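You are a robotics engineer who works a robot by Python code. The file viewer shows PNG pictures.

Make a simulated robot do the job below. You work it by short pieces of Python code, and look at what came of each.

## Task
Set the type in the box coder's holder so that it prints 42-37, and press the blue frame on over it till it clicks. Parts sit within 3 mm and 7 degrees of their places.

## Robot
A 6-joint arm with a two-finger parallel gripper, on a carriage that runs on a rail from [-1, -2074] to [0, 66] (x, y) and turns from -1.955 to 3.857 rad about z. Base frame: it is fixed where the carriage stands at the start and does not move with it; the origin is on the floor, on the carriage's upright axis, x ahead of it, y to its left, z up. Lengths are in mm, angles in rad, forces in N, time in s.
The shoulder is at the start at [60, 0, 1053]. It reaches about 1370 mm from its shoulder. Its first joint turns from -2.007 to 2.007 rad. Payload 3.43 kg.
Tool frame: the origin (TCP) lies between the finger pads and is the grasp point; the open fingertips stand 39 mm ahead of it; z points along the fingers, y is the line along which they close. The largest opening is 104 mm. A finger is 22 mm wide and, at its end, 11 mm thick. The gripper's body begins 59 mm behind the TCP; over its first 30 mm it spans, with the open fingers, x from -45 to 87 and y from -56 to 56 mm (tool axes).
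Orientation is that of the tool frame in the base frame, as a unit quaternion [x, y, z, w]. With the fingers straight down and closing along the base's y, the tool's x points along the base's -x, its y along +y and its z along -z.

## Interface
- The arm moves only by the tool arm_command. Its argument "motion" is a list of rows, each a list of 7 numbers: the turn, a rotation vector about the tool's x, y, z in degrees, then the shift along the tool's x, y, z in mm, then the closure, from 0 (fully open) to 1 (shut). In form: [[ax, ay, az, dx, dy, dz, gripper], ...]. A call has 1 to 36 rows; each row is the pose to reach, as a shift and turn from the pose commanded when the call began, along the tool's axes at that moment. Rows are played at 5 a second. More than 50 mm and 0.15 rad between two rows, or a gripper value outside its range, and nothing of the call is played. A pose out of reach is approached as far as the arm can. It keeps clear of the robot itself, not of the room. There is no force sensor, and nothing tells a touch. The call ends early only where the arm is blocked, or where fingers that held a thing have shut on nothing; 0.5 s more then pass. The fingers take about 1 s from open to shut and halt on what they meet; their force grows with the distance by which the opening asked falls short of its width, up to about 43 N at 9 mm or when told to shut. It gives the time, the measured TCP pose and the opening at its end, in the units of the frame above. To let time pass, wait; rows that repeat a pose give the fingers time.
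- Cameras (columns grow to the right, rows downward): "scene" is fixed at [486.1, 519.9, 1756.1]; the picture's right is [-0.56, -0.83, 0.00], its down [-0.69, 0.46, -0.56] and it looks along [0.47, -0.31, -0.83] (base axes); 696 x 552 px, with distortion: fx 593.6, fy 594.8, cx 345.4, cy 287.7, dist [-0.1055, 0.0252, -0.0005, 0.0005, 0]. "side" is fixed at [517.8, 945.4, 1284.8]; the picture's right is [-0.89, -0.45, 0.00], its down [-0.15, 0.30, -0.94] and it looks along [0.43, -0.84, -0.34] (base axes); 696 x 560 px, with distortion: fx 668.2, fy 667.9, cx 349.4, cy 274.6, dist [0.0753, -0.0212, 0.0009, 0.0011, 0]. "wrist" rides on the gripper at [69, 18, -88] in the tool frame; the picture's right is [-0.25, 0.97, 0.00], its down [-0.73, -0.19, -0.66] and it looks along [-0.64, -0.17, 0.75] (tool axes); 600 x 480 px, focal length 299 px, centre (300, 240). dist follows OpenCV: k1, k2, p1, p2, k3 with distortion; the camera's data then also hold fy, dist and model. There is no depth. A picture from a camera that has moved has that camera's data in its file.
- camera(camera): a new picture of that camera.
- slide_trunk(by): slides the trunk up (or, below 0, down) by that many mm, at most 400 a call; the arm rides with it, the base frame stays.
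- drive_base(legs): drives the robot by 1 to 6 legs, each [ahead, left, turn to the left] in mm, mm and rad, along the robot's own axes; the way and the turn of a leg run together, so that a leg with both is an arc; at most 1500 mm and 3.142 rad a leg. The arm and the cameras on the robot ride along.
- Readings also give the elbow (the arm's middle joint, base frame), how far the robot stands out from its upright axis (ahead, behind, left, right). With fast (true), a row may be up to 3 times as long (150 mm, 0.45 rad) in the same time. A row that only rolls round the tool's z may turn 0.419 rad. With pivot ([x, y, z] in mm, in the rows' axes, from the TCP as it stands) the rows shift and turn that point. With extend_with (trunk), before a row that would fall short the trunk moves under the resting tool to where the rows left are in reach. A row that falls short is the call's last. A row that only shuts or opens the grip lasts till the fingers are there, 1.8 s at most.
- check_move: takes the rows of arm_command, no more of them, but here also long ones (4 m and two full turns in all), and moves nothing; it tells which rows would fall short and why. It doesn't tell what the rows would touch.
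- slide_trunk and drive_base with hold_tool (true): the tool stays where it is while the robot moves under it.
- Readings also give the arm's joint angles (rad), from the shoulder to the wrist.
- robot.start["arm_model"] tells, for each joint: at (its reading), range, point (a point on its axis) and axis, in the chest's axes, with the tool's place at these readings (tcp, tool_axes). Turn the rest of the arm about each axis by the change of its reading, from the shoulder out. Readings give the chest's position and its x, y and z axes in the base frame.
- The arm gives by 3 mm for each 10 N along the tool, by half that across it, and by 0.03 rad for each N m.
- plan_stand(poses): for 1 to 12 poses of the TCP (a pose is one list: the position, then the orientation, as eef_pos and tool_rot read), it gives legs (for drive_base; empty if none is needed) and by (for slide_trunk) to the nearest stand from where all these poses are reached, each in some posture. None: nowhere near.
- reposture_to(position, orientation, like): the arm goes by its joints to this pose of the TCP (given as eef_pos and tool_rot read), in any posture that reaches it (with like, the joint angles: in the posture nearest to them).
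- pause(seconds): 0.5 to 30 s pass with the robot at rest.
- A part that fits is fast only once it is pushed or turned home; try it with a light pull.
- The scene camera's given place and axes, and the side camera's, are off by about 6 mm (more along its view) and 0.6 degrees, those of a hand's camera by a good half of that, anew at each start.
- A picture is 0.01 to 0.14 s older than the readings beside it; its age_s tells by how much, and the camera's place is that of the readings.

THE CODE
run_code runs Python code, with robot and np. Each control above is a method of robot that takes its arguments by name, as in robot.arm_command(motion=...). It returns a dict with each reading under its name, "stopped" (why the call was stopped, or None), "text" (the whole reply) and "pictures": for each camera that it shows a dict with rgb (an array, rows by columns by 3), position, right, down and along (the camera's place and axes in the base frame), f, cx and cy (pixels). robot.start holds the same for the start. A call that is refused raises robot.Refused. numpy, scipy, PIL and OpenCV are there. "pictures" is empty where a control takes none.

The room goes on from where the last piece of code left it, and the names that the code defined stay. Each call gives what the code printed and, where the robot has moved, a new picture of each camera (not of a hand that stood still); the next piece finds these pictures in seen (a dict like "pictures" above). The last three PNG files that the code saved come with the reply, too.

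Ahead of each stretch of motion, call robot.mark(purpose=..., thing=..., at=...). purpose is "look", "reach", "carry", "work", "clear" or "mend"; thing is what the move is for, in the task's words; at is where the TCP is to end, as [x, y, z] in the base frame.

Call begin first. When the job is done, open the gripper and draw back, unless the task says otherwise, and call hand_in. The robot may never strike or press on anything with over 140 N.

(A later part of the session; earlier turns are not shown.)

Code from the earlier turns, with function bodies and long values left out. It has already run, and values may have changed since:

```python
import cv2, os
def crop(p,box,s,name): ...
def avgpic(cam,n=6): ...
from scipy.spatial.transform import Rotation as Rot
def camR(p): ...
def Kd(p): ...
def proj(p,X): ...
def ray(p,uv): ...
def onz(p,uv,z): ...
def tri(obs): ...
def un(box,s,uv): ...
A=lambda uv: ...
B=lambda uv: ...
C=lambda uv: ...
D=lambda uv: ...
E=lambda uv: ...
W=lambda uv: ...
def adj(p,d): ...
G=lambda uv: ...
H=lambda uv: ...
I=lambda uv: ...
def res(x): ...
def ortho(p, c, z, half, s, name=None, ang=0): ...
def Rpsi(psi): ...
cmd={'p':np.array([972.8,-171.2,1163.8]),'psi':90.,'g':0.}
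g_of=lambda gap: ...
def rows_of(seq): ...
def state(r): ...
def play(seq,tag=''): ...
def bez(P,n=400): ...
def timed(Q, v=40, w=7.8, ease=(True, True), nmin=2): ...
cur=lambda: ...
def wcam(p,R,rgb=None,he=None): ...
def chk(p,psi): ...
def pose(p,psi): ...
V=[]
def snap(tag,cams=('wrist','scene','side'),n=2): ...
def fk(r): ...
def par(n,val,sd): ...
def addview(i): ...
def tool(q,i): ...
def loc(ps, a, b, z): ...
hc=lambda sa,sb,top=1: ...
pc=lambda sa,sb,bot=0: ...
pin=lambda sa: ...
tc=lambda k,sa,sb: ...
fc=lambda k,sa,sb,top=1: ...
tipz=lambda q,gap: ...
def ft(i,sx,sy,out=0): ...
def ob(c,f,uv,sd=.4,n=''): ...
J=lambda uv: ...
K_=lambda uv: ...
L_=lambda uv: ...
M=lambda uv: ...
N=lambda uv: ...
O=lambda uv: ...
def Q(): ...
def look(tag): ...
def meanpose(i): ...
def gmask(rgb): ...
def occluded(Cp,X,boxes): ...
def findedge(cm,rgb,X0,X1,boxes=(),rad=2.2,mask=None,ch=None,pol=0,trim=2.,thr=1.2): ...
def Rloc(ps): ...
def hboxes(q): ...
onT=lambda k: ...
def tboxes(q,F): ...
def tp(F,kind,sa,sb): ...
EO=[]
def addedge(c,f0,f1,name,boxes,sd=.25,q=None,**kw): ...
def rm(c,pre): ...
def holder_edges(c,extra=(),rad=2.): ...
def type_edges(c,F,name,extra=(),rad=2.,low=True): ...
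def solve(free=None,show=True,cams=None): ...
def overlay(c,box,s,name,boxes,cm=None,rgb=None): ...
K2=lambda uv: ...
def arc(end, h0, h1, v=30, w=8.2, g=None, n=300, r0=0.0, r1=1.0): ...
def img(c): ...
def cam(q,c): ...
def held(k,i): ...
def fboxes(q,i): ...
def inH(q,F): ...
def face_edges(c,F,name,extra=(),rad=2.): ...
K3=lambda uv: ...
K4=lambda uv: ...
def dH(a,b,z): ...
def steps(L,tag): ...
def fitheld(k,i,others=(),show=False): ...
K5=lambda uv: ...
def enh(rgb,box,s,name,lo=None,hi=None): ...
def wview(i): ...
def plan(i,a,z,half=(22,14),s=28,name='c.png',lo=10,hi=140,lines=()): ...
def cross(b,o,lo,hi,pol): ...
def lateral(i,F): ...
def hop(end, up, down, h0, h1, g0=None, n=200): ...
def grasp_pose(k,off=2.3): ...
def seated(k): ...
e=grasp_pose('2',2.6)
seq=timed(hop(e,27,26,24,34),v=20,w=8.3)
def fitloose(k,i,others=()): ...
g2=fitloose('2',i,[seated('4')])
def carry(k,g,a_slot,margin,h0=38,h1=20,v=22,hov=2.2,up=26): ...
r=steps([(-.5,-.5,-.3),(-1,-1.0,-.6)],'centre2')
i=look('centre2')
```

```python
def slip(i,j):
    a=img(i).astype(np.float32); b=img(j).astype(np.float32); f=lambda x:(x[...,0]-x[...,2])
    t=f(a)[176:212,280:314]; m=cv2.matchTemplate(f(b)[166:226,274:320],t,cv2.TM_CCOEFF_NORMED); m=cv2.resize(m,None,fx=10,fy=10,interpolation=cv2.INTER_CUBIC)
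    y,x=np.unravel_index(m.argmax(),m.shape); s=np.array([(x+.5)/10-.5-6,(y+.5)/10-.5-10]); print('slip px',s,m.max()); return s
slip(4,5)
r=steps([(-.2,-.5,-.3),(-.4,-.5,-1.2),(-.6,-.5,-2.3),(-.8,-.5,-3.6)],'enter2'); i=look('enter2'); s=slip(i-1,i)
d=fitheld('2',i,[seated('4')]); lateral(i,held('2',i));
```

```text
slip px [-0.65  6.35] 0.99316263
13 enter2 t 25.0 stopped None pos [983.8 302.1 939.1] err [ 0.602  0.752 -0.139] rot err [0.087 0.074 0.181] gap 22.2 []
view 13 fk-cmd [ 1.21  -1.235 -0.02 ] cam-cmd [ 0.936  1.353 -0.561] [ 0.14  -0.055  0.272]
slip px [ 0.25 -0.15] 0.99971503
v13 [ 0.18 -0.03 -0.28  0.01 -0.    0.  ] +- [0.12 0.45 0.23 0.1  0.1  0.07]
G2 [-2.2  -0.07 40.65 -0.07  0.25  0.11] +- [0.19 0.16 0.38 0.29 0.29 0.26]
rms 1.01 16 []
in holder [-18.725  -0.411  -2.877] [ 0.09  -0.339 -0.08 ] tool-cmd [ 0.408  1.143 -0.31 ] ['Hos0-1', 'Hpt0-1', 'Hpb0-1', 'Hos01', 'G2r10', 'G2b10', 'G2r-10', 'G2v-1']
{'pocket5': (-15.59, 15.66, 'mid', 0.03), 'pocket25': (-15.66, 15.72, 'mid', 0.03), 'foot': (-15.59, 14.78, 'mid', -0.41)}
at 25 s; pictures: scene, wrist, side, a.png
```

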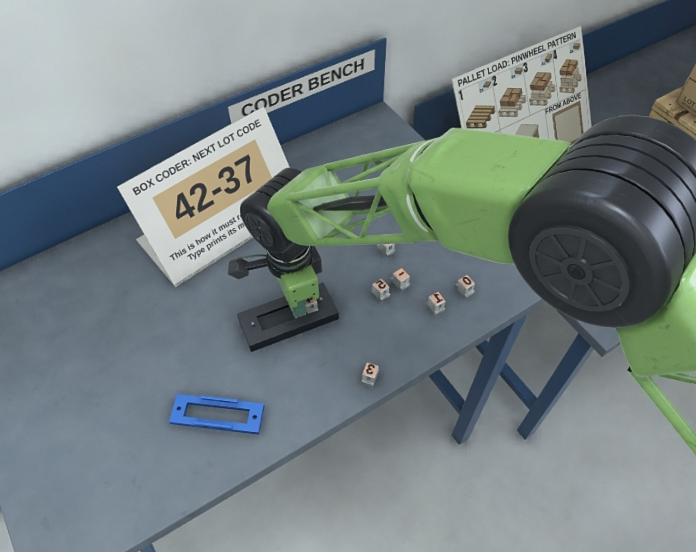

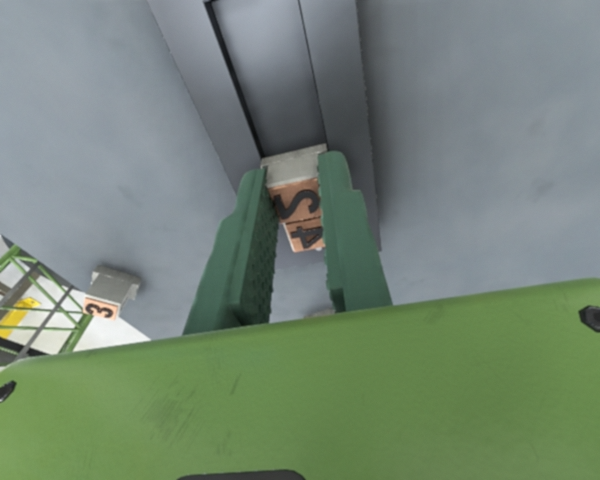

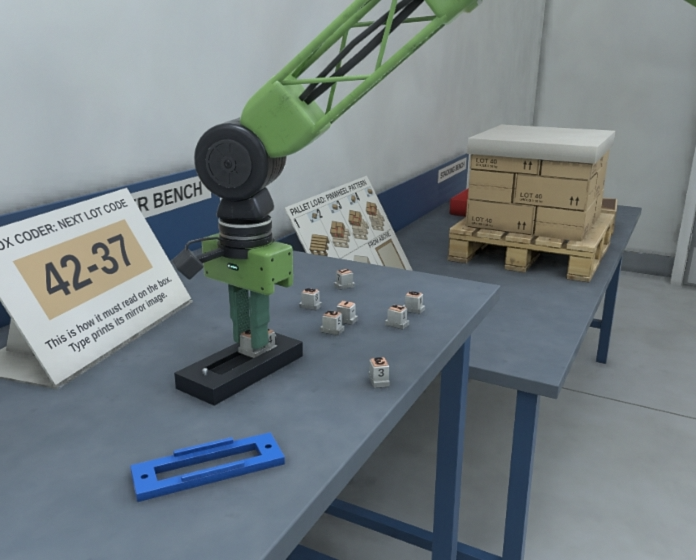

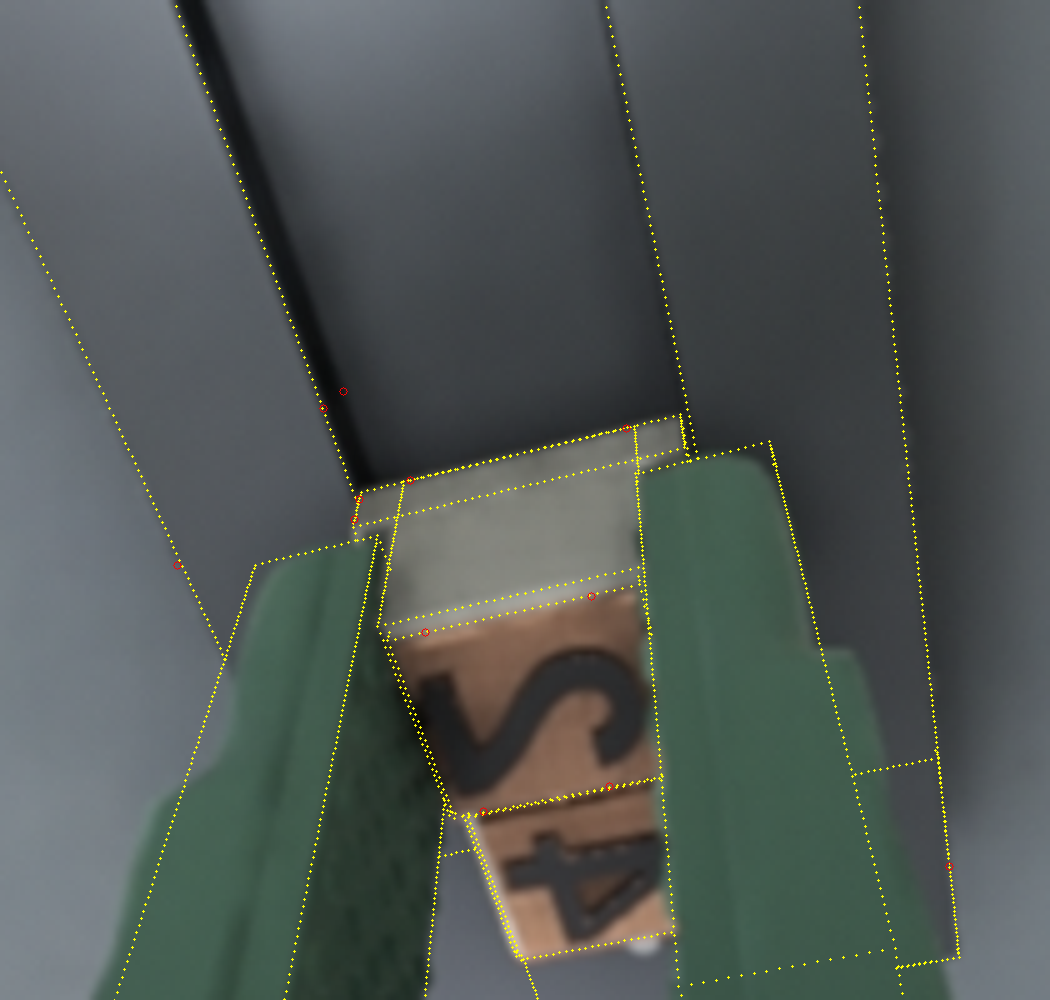

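```python
def fitseat(k,i,a0,others):
    meanpose(i); par('S'+k,[a0,-.3,0],[1.5,.6,1.5]); ks=[k]+list(others)
    for it in range(3):
        q=Q(); ex=fboxes(q,i)+[b for o in ks for b in tboxes(q,seated(o))]
        holder_edges(i,ex,rad=3.5 if it==0 else 2); type_edges(i,seated(k),'S'+k,ex,rad=3 if it==0 else 2); face_edges(i,seated(k),'S'+k,ex)
        solve(['v%d'%i,'S'+k],cams=[i],show=it==2)
    q=Q(); print('tool-cmd',Rloc(q['H']).T@(tool(q,i)[0]-cmd['p'])); overlay(i,(220,110,400,310),6,'a.png',hboxes(q)+fboxes(q,i)+[b for o in ks for b in tboxes(q,seated(o))])
r=steps([(-.4,.1,-2.5),(-1.3,.1,-4.6),(-2.3,.1,-4.8),(-3.,.1,-4.8)],'seat2'); i=look('seat2'); s=slip(i-1,i)
d=fitheld('2',i,[seated('4')])
if abs(s[1])<2:
    robot.mark(purpose='clear',thing='type 2',at=[*map(float,cmd['p']+dH(0,0,24))])
    r=steps([(0,0,0,0,g_of(31))],'open2'); i=look('open2'); fitseat('2',i,-21,'4')
    crop(V[i]['wrist'],(220,110,400,310),6,'b.png'); crop(V[i]['side'],(200,290,330,390),8,'c.png')
```

```text
14 seat2 t 26.1 stopped None pos [983.1 298.3 933.3] err [ 0.283 -0.07  -1.139] rot err [ 0.074 -0.087  0.181] gap 22.2 []
view 14 fk-cmd [0.606 0.773 0.294] cam-cmd [0.718 1.369 0.206] [ 0.236 -0.104  0.295]
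slip px [ 0.25 -0.15] 0.99955773
v14 [ 0.45 -0.2  -0.42 -0.02  0.01 -0.01] +- [0.18 0.33 0.33 0.09 0.1  0.09]
G2 [-2.23 -0.06 40.31 -0.15  0.01  0.04] +- [0.18 0.13 0.32 0.25 0.28 0.24]
rms 0.98 18 []
in holder [-21.515  -0.396  -7.454] [ 0.19  -0.155 -0.246] tool-cmd [ 0.612  0.991 -0.42 ] ['Hos0-1', 'Hpt0-1', 'Hpb0-1', 'Hos-10', 'G2r10', 'G2b10', 'G2r0-1', 'G2r-10', 'G2v-1']
15 open2 t 26.6 stopped None pos [983.  298.2 933.3] err [ 0.183 -0.17  -1.139] rot err [ 0.074 -0.087  0.181] gap 30.9 []
view 15 fk-cmd [0.506 0.773 0.294] cam-cmd [0.624 1.273 0.301] [ 0.237 -0.113  0.289]
v15 [ 0.53  0.04 -0.24 -0.03  0.03 -0.03] +- [0.11 0.27 0.19 0.09 0.1  0.08]
S2 [-21.74  -0.75   0.23] +- [0.22 0.11 0.36]
rms 0.8 18 []
tool-cmd [ 0.782  0.95  -0.206]
at 27 s; pictures: scene, wrist, side, a.png, b.png, c.png
```

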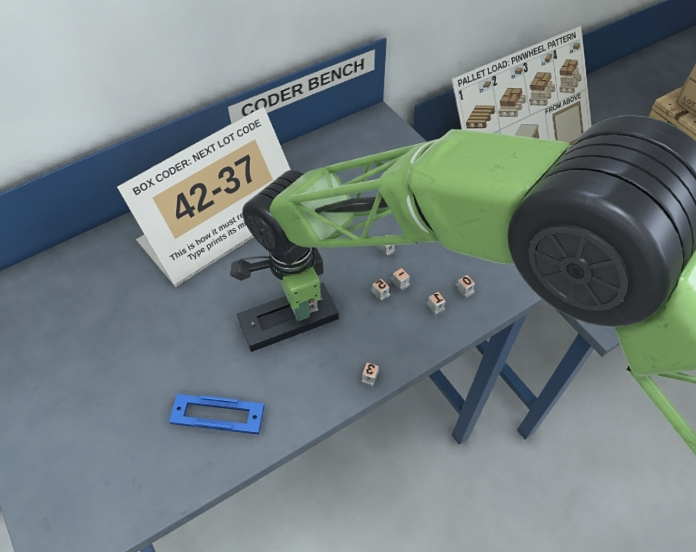

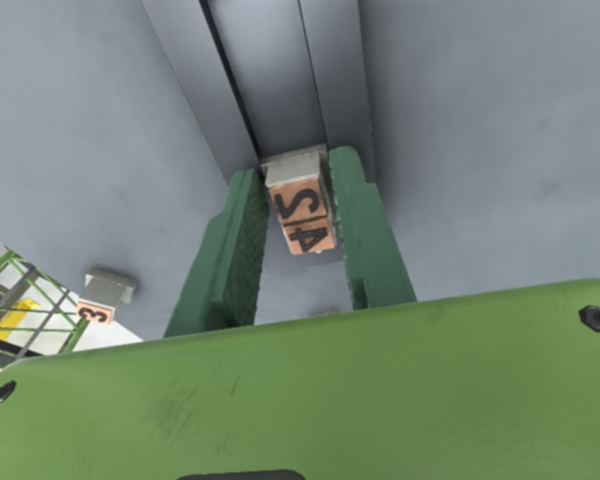

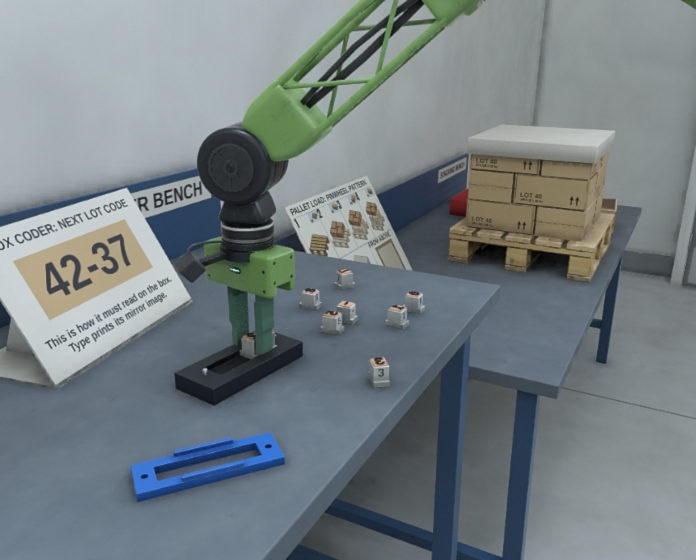

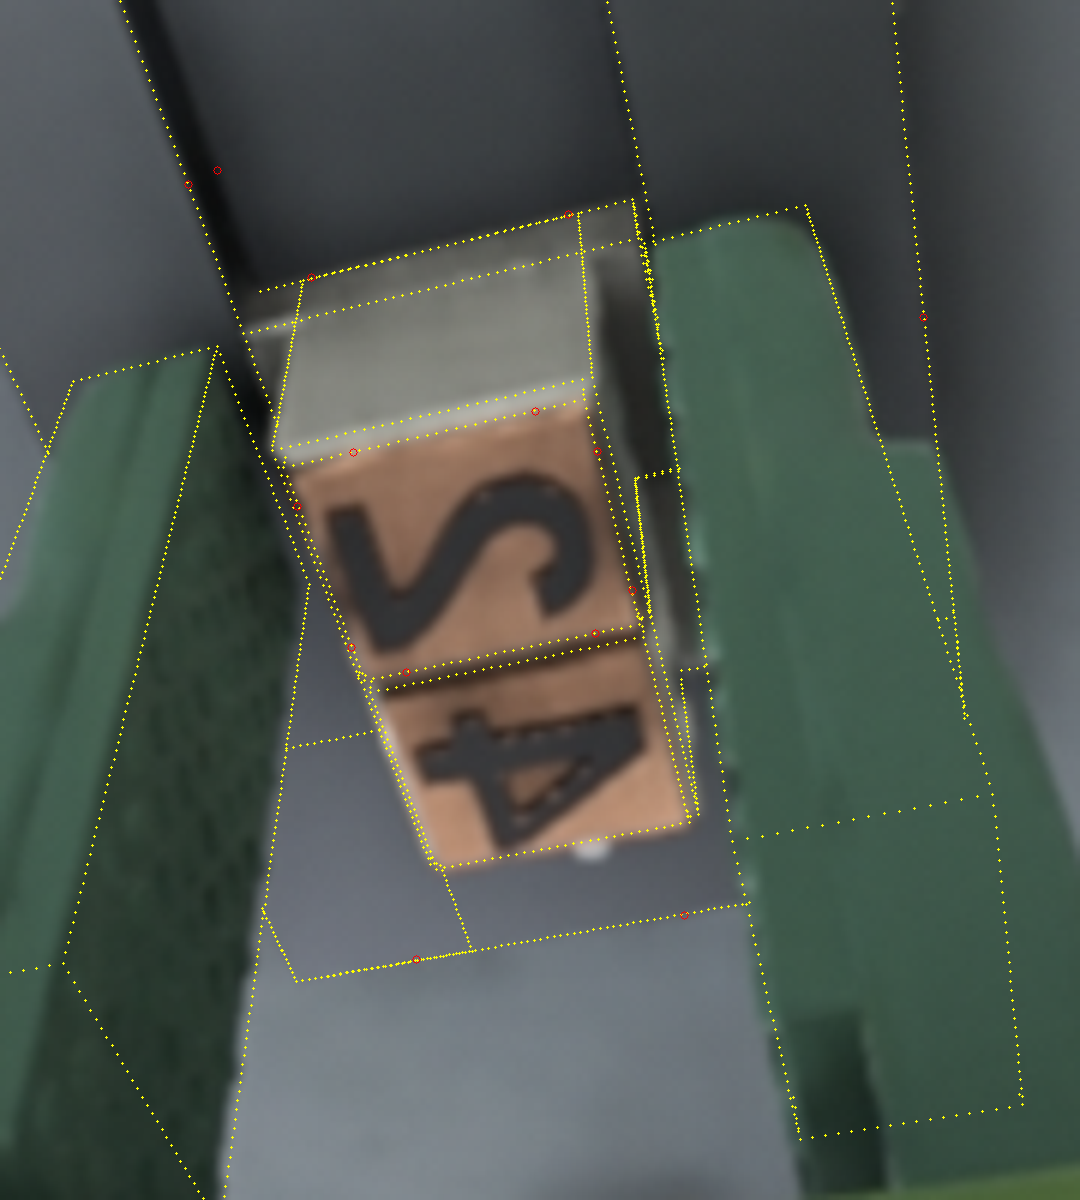

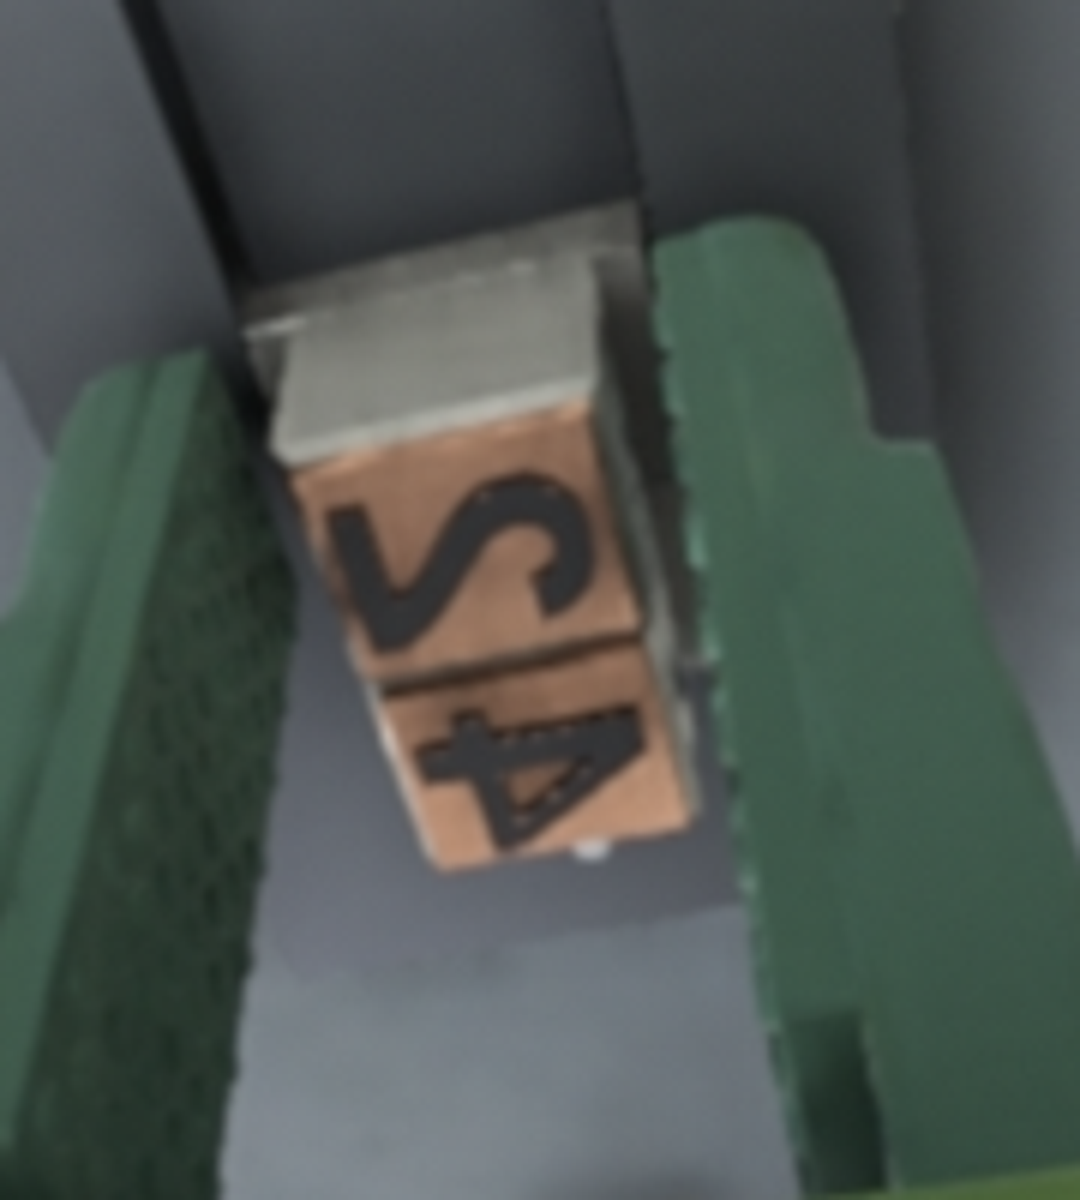

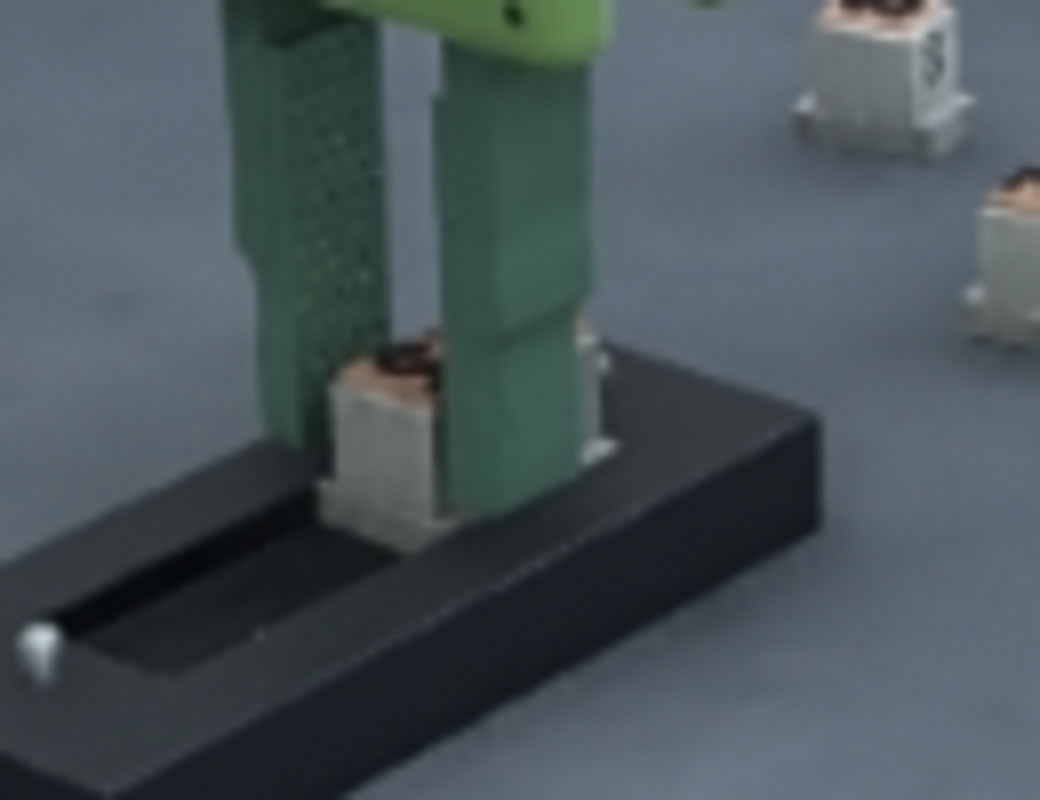

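```python
type_edges(10,onT('-'),'T-',low=False,rad=3); solve(['T-'],show=['T-'])
e=grasp_pose('-',2.6); robot.mark(purpose='reach',thing='type -',at=[*map(float,e[:3])])
seq=timed(hop(e,21,24,34,50),v=34,w=8.3)
for s_ in seq: print(s_[0].round(1),round(s_[1],1),round(s_[2],2))
r=play(seq,'at-'); i=look('at-'); gd=fitloose('-',i)
q=Q(); ortho(wview(i),q['T-'],q['zt'][0]+q['Tr'][2],16,20,'b.png',q['T-'][2]);
```

```text
T- [944.17 112.67   3.1 ] +- [0.08 0.11 0.64]
rms 1.0 690 [(1, 'Hpb10', -1.0), (2, 'Hps01', -0.8), (3, 'Hps01', -0.8), (4, 'Hos0-1', -0.8), (5, 'Hos0-1', -0.9), (5, 'T3r-10', -0.8), (6, 'Hos0-1', -0.8), (8, 'Hos0-1', -0.9), (10, 'Hpb10', -0.9), (10, 'Hpb10', -1.3), (10, 'Hps0-1', 0.9), (10, 'Hpt01', 1.0), (10, 'Hpt01', 1.0), (10, 'Hpb01', -1.2), (10, 'Hpb01', -1.2), (12, 'Hos0-1', -0.8)]
[982.8 298.4 945.5] -9.2 0.7
[981.6 292.4 965.4] -8.8 0.7
[975.5 263.8 976.5] -6.9 0.6
[969.  233.2 980.6] -4.8 0.6
[962.5 202.4 981.2] -2.7 0.6
[956.  171.7 978.4] -0.7 0.6
[949.6 141.8 971. ] 1.3 0.6
[944.5 117.3 952.9] 3.0 0.6
[944.  115.3 931.2] 3.1 0.6
[944.  115.3 920.2] 3.1 0.6
16 at- t 29.1 stopped None pos [944.3 116.1 918.5] err [ 0.275  0.831 -1.659] rot err [-0.158 -0.166 -0.019] gap 41.6 []
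view 16 fk-cmd [-0.465  0.038 -1.795] cam-cmd [ 0.042  0.805 -3.466] [-0.146 -0.185 -0.11 ]
v16 [-0.33  0.79  0.88 -0.    0.07  0.  ] +- [0.11 0.21 0.28 0.09 0.1  0.1 ]
T- [944.18 112.63   2.94] +- [0.08 0.11 0.3 ]
rms 0.99 706 [(1, 'Hpb10', -1.0), (2, 'Hps01', -0.8), (3, 'Hps01', -0.8), (4, 'Hos0-1', -0.8), (5, 'Hos0-1', -0.9), (5, 'T3r-10', -0.8), (6, 'Hos0-1', -0.8), (8, 'Hos0-1', -0.9), (10, 'Hpb10', -0.9), (10, 'Hpb10', -1.3), (10, 'Hps0-1', 0.9), (10, 'Hpt01', 1.0), (10, 'Hpt01', 1.0), (10, 'Hpb01', -1.2), (10, 'Hpb01', -1.2), (12, 'Hos0-1', -0.8)]
in tool [-3.851  0.153 38.804] [0.096 0.19  0.068] ['T-r10', 'T-b10', 'T-r0-1', 'T-f0-1', 'T-r-10', 'T-r01', 'T-b01', 'T-v-1']
at 29 s; pictures: scene, wrist, side, a.png, b.png
```

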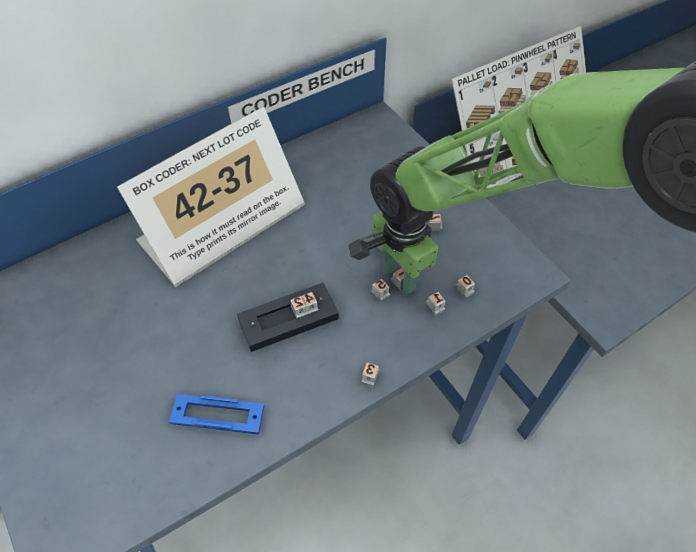

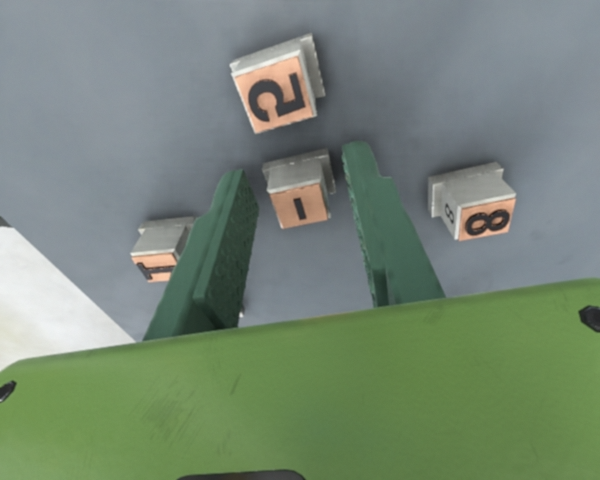

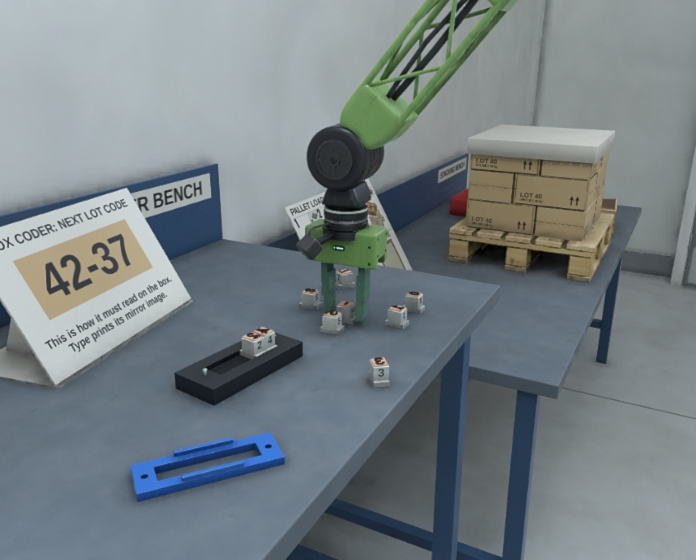

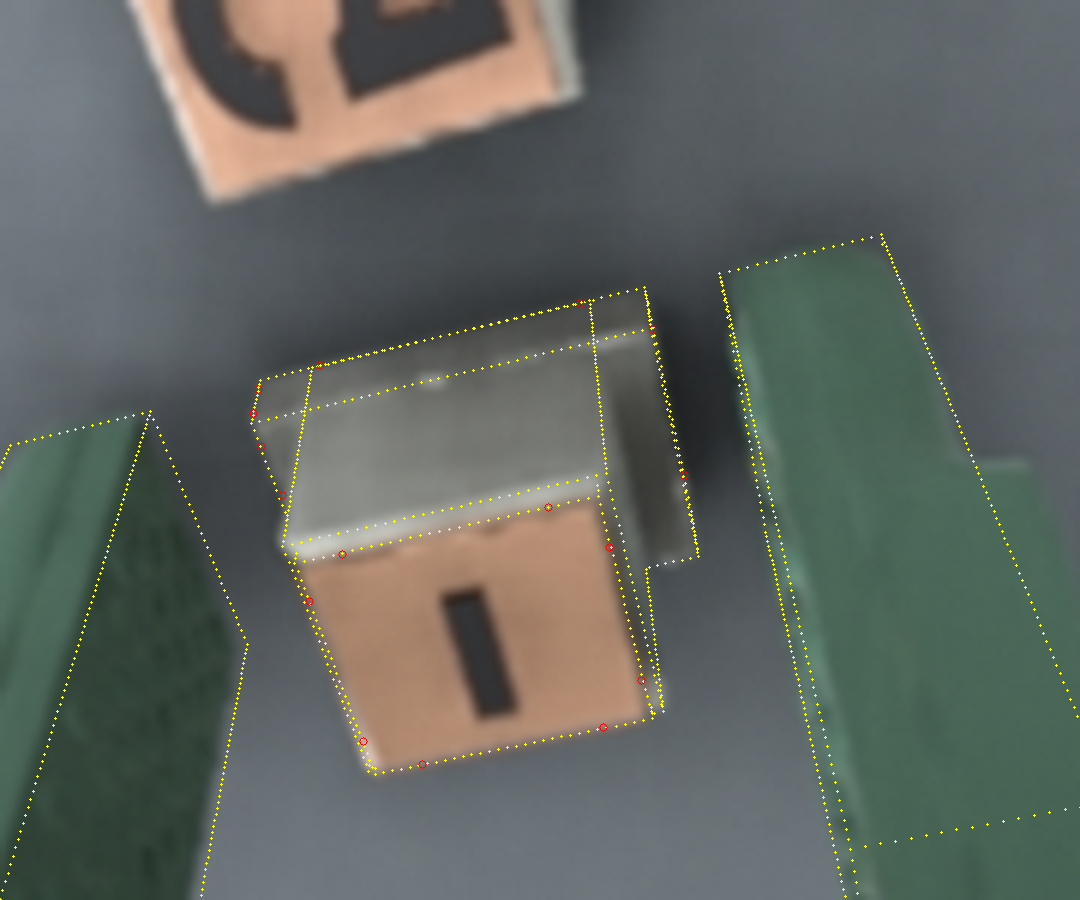

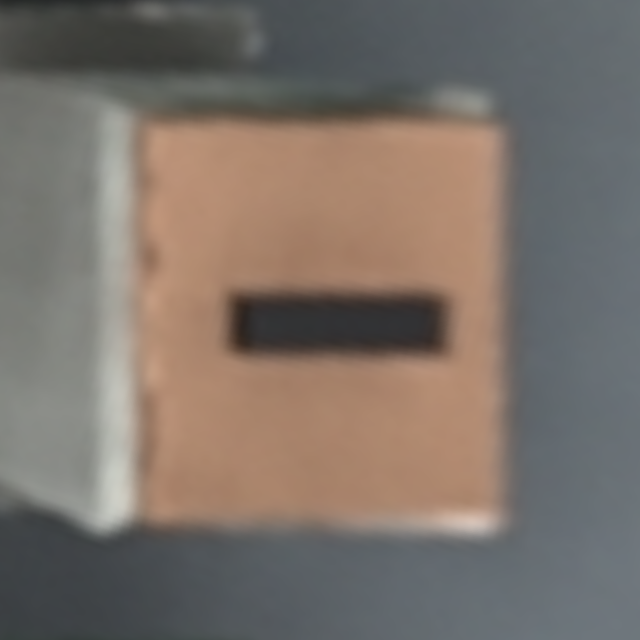

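```python
def carry(k,g,a_slot,margin,h0=38,h1=20,v=22,hov=2.4,up=26,b=-.8):
    r=play([(cmd['p'],cmd['psi'],1.)],'close'+k); assert 19<r['finger_gap']<24
    q=Q(); zH=q['zt'][0]+q['Hd'][2]
    robot.mark(purpose='carry',thing='type '+k,at=[*map(float,loc(q['H'],a_slot-g[0],0,zH+g[2]-7.7))])
    tgt=loc(q['H'],a_slot+margin-g[0],b,zH+g[2]+hov)
    seq=timed(hop([*tgt,q['H'][2],1],up,24,h0,h1),v=v,w=8.3); print([s[0].round().tolist() for s in seq])
    r=play(seq,'hover'+k); i=look('hover'+k)
    par('G'+k,[g[0],0,g[2],0,0,0],[.5,.3,.4,.3,1,.3]); return i
i=carry('-',gd,-2,2.6,h0=46,h1=34,v=30,up=33)
d=fitheld('-',i,[seated('4'),seated('2')]); lateral(i,held('-',i)); crop(V[i]['side'],(190,290,320,390),8,'b.png')
```

```text
17 close- t 30.4 stopped None pos [944.3 116.  918.8] err [ 0.275  0.731 -1.359] rot err [-0.158 -0.166 -0.019] gap 22.0 []
[[944.0, 115.0, 930.0], [944.0, 115.0, 950.0], [947.0, 130.0, 972.0], [953.0, 156.0, 982.0], [958.0, 184.0, 987.0], [964.0, 212.0, 989.0], [970.0, 240.0, 990.0], [976.0, 268.0, 988.0], [982.0, 295.0, 984.0], [987.0, 320.0, 972.0], [987.0, 322.0, 952.0], [987.0, 322.0, 942.0]]
18 hover- t 33.3 stopped None pos [987.7 323.8 941.3] err [ 0.385  1.386 -1.06 ] rot err [0.249 0.061 0.106] gap 22.0 []
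view 17 fk-cmd [ 0.192  1.06  -0.222] cam-cmd [-0.44   2.207 -0.611] [0.117 0.032 0.162]
v17 [ 0.13  0.1  -0.31  0.09 -0.02 -0.04] +- [0.1  0.1  0.21 0.1  0.1  0.08]
G- [-3.61 -0.11 38.81 -0.08  0.29 -0.02] +- [0.19 0.17 0.36 0.28 0.3  0.26]
rms 1.09 16 [(17, 'Hos-10', -0.9)]
in holder [ 2.666 -0.929  1.645] [ 0.104 -0.579 -0.031] tool-cmd [ 1.632  0.014 -0.73 ] ['Hps10', 'Hpt0-1', 'Hpb0-1', 'Hos-10', 'Hos01', 'G-r10', 'G-b10', 'G-r0-1']
{'pocket5': (-15.59, 15.53, 'mid', -0.03), 'pocket25': (-15.66, 15.72, 'mid', 0.03), 'foot': (-16.22, 14.41, 'mid', -0.91)}
at 33 s; pictures: scene, wrist, side, a.png, b.png
```

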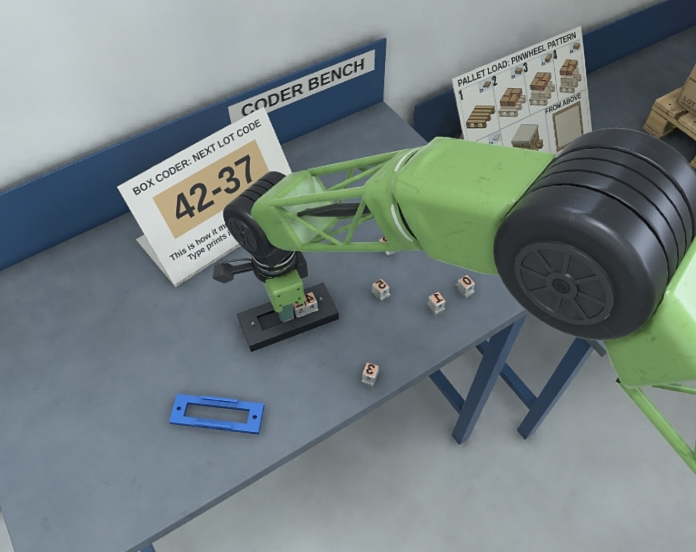

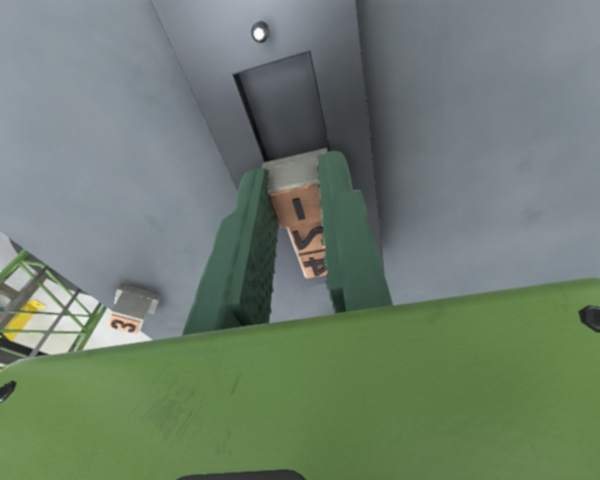

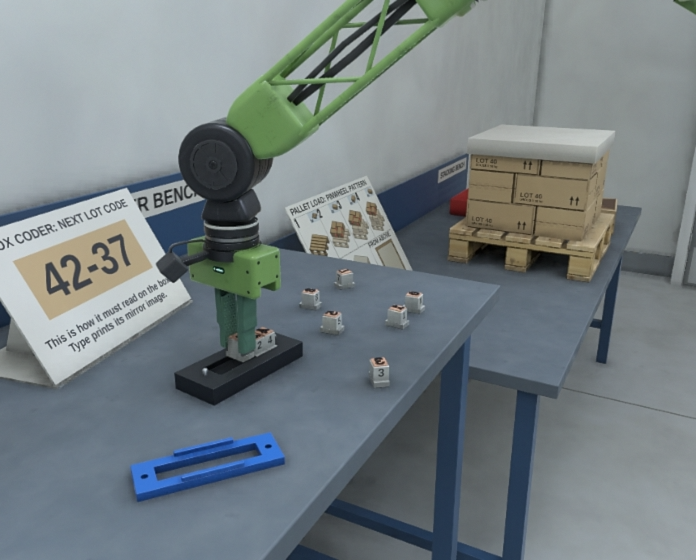

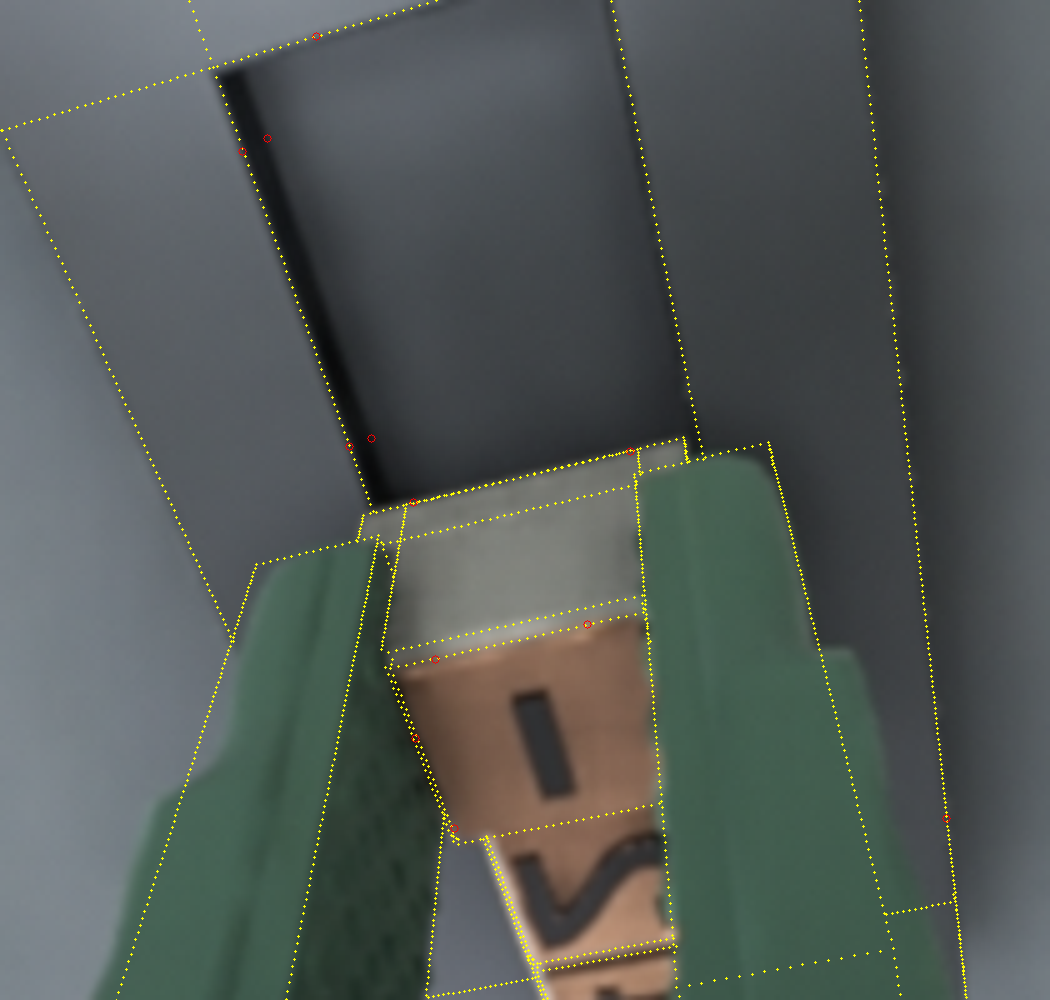

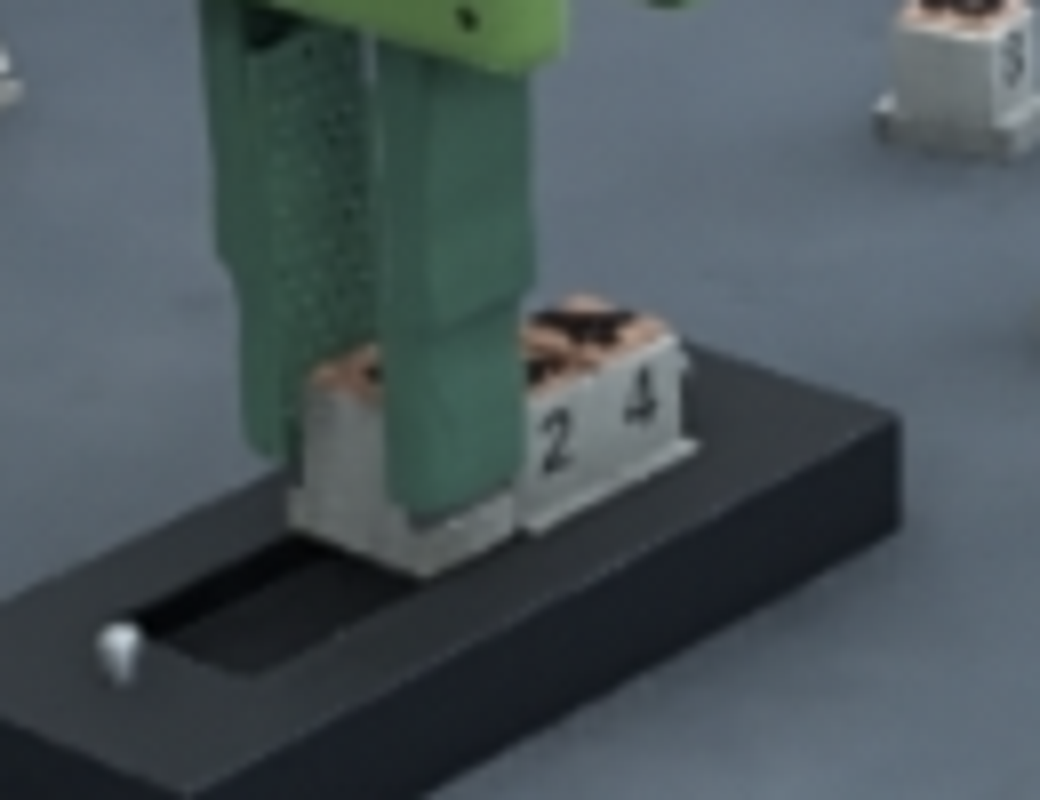

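```python
OT=[seated('4'),seated('2')]
r=steps([(-.9,.35,-.3),(-1.8,.7,-.7)],'centre-'); i=look('centre-')
d=fitheld('-',i,OT); lateral(i,held('-',i)); print(V[i-1]['st']['joint angles'],r['joint angles'])
```

```text
19 centre- t 34.0 stopped None pos [988.1 320.7 940.8] err [ 0.381  0.175 -0.86 ] rot err [0.249 0.061 0.106] gap 22.0 []
view 18 fk-cmd [-0.005 -0.237 -0.399] cam-cmd [ 0.366  2.444 -1.289] [0.189 0.039 0.091]
v18 [ 0.32 -0.18  0.22  0.05 -0.01  0.04] +- [0.1  0.09 0.18 0.08 0.1  0.07]
G- [-3.55 -0.   38.53 -0.06  0.17  0.1 ] +- [0.19 0.16 0.34 0.27 0.3  0.25]
rms 0.99 20 [(18, 'G-r-10', -0.8)]
in holder [-0.057  0.415  1.547] [ 0.033 -0.424  0.032] tool-cmd [ 0.671  0.567 -0.414] ['Hps10', 'Hos0-1', 'Hpt0-1', 'Hpb0-1', 'Hos-10', 'Hos01', 'G-r10', 'G-b10', 'G-r0-1', 'G-r-10']
{'pocket5': (-15.53, 15.72, 'mid', 0.09), 'pocket25': (-15.59, 15.72, 'mid', 0.06), 'foot': (-14.91, 15.59, 'mid', 0.34)}
[0.009, 0.962, 0.0, 1.29, 0.005, 0.888, 2.042] [0.012, 0.962, 0.0, 1.292, 0.005, 0.888, 2.039]
at 34 s; pictures: scene, wrist, side, a.png
```

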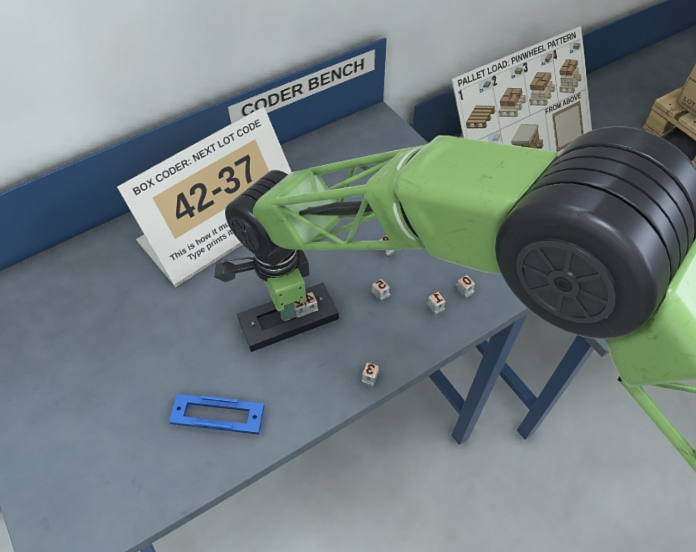

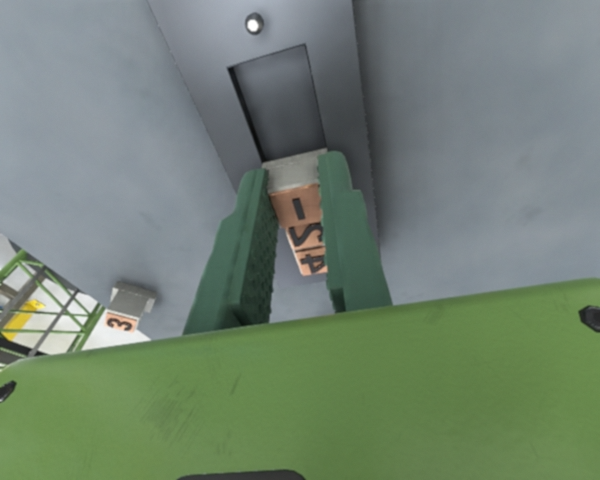

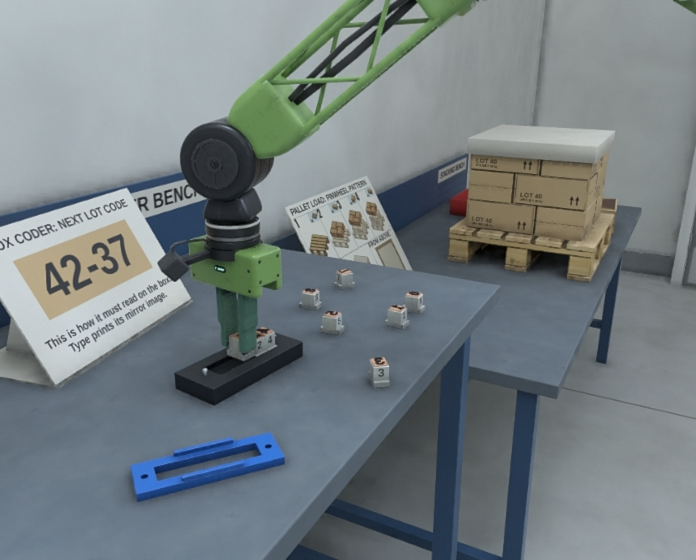

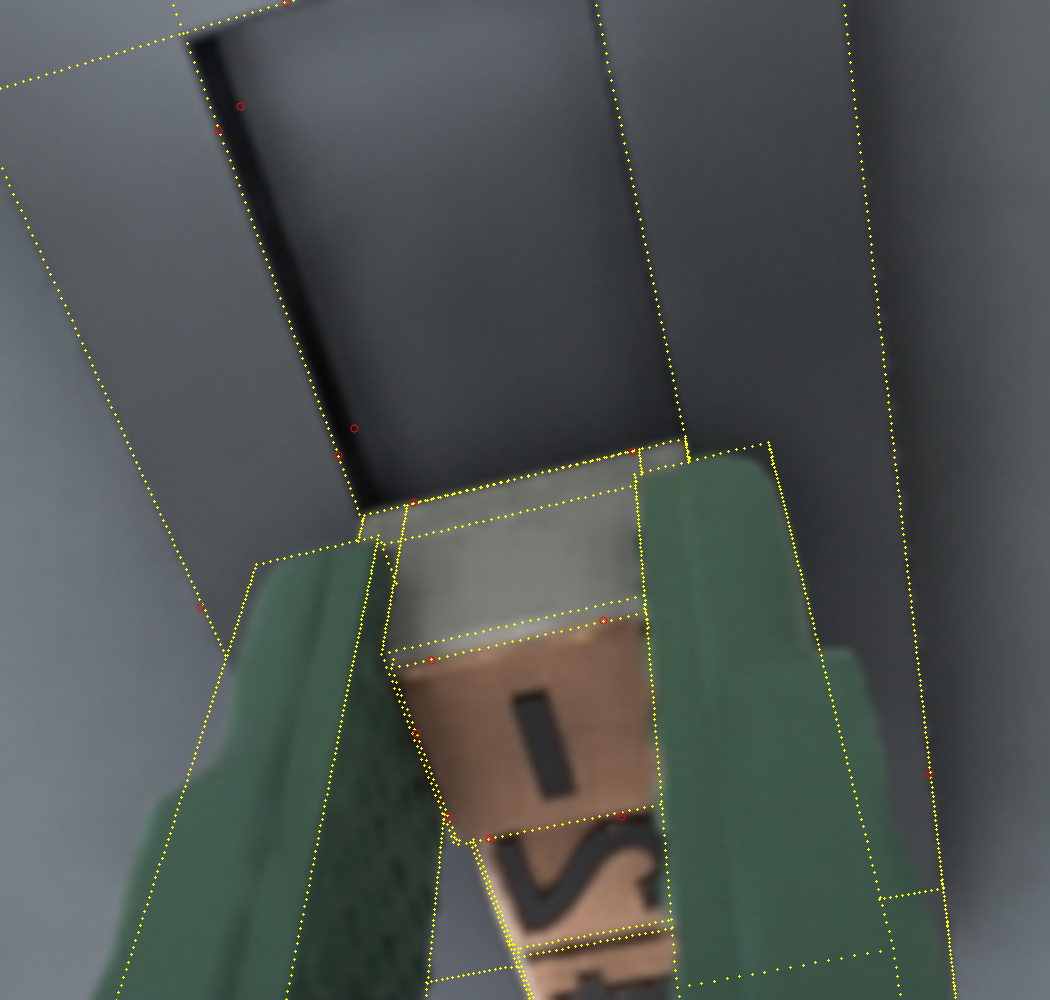

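```python
def enter(k,db,depth,OT,da=0):
    r=steps([(da,db,-.4),(da,db,-.4-(depth-.4)*.3),(da,db,-.4-(depth-.4)*.62),(da,db,-depth)],'enter'+k); i=look('enter'+k); s=slip(i-1,i)
    d=fitheld(k,i,OT); lateral(i,held(k,i)); return i,s,d[0]
def seat(k,d,a_slot,others):
    da=a_slot-.7-d[0]; dz=-7.6-d[2]; db=np.clip(-.35-d[1],-.2,.2)
    r=steps([(da*.12,db,dz*.5),(da*.45,db,dz*.96),(da*.78,db,dz),(da,db,dz)],'seat'+k); i=look('seat'+k); s=slip(i-1,i)
    d=fitheld(k,i,[seated(o) for o in others])
    if abs(s[1])<2 and d[0][2]<-6:
        robot.mark(purpose='clear',thing='type '+k,at=[*map(float,cmd['p']+dH(0,0,24))])
        r=steps([(0,0,0,0,g_of(31))],'open'+k); i=look('open'+k); fitseat(k,i,a_slot,others)
        crop(V[i]['side'],(180,290,310,390),8,'c.png')
i,s,d=enter('-',-.35,4.,OT)
if abs(s[1])<.5 and d[2]<-1.8: seat('-',d,-2.,'42')
```

```text
20 enter- t 35.1 stopped None pos [987.8 322.6 938.3] err [0.427 2.019 0.64 ] rot err [0.249 0.061 0.106] gap 22.0 []
view 19 fk-cmd [-0.513  1.69  -0.594] cam-cmd [-0.301  0.22  -1.518] [ 0.349 -0.06   0.122]
slip px [0.05 0.25] 0.9991036
v19 [ 0.22 -0.62 -0.31  0.05 -0.02 -0.  ] +- [0.09 0.09 0.18 0.08 0.1  0.07]
G- [-3.36  0.16 37.82  0.12  0.   -0.01] +- [0.27 0.19 0.54 0.28 0.35 0.26]
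rms 1.52 20 [(19, 'G-r-10', -0.9), (19, 'G-r-10', -1.3)]
in holder [ 0.168 -0.225 -1.917] [ 0.133 -0.322  0.159] tool-cmd [ 0.667  0.081 -0.588] ['Hps10', 'Hos0-1', 'Hpt0-1', 'Hpb0-1', 'Hos-10', 'Hos01', 'G-r10', 'G-b10', 'G-r0-1', 'G-r-10']
{'pocket5': (-15.59, 15.66, 'mid', 0.03), 'pocket25': (-15.66, 15.72, 'mid', 0.03), 'foot': (-15.47, 14.84, 'mid', -0.31)}
21 seat- t 36.2 stopped None pos [986.2 319.9 932.4] err [-0.592  2.13   0.423] rot err [ 0.31  -0.187  0.106] gap 22.0 []
view 20 fk-cmd [-0.244  0.816 -0.311] cam-cmd [0.087 3.188 0.23 ] [ 0.35  -0.128  0.212]
slip px [ 0.15 -0.05] 0.9989397
v20 [ 0.51 -0.41  0.16 -0.05  0.01  0.03] +- [0.12 0.08 0.22 0.09 0.1  0.09]
G- [-3.77 -0.07 38.89 -0.04  0.1  -0.01] +- [0.18 0.15 0.3  0.27 0.29 0.25]
rms 0.9 18 []
in holder [-2.154 -0.488 -7.599] [ 0.183 -0.404 -0.115] tool-cmd [1.63  0.095 0.486] ['Hps10', 'Hos0-1', 'Hpt0-1', 'Hpb0-1', 'Hos-10', 'G-r10', 'G-b10', 'G-r0-1', 'G-r-10']
22 open- t 36.8 stopped None pos [986.5 318.9 931.2] err [-0.292  1.13  -0.777] rot err [-0.162  0.013  0.019] gap 30.9 []
view 21 fk-cmd [-1.241  0.841 -1.4  ] cam-cmd [-1.519  1.676 -0.227] [-0.075  0.005  0.122]
v21 [ 0.82 -0.75 -0.04  0.03  0.   -0.04] +- [0.09 0.08 0.15 0.08 0.1  0.08]
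S- [-2.37 -0.78  0.04] +- [0.1  0.1  0.34]
rms 0.69 20 []
tool-cmd [ 0.401 -0.169 -0.63 ]
at 37 s; pictures: scene, wrist, side, a.png, c.png
```

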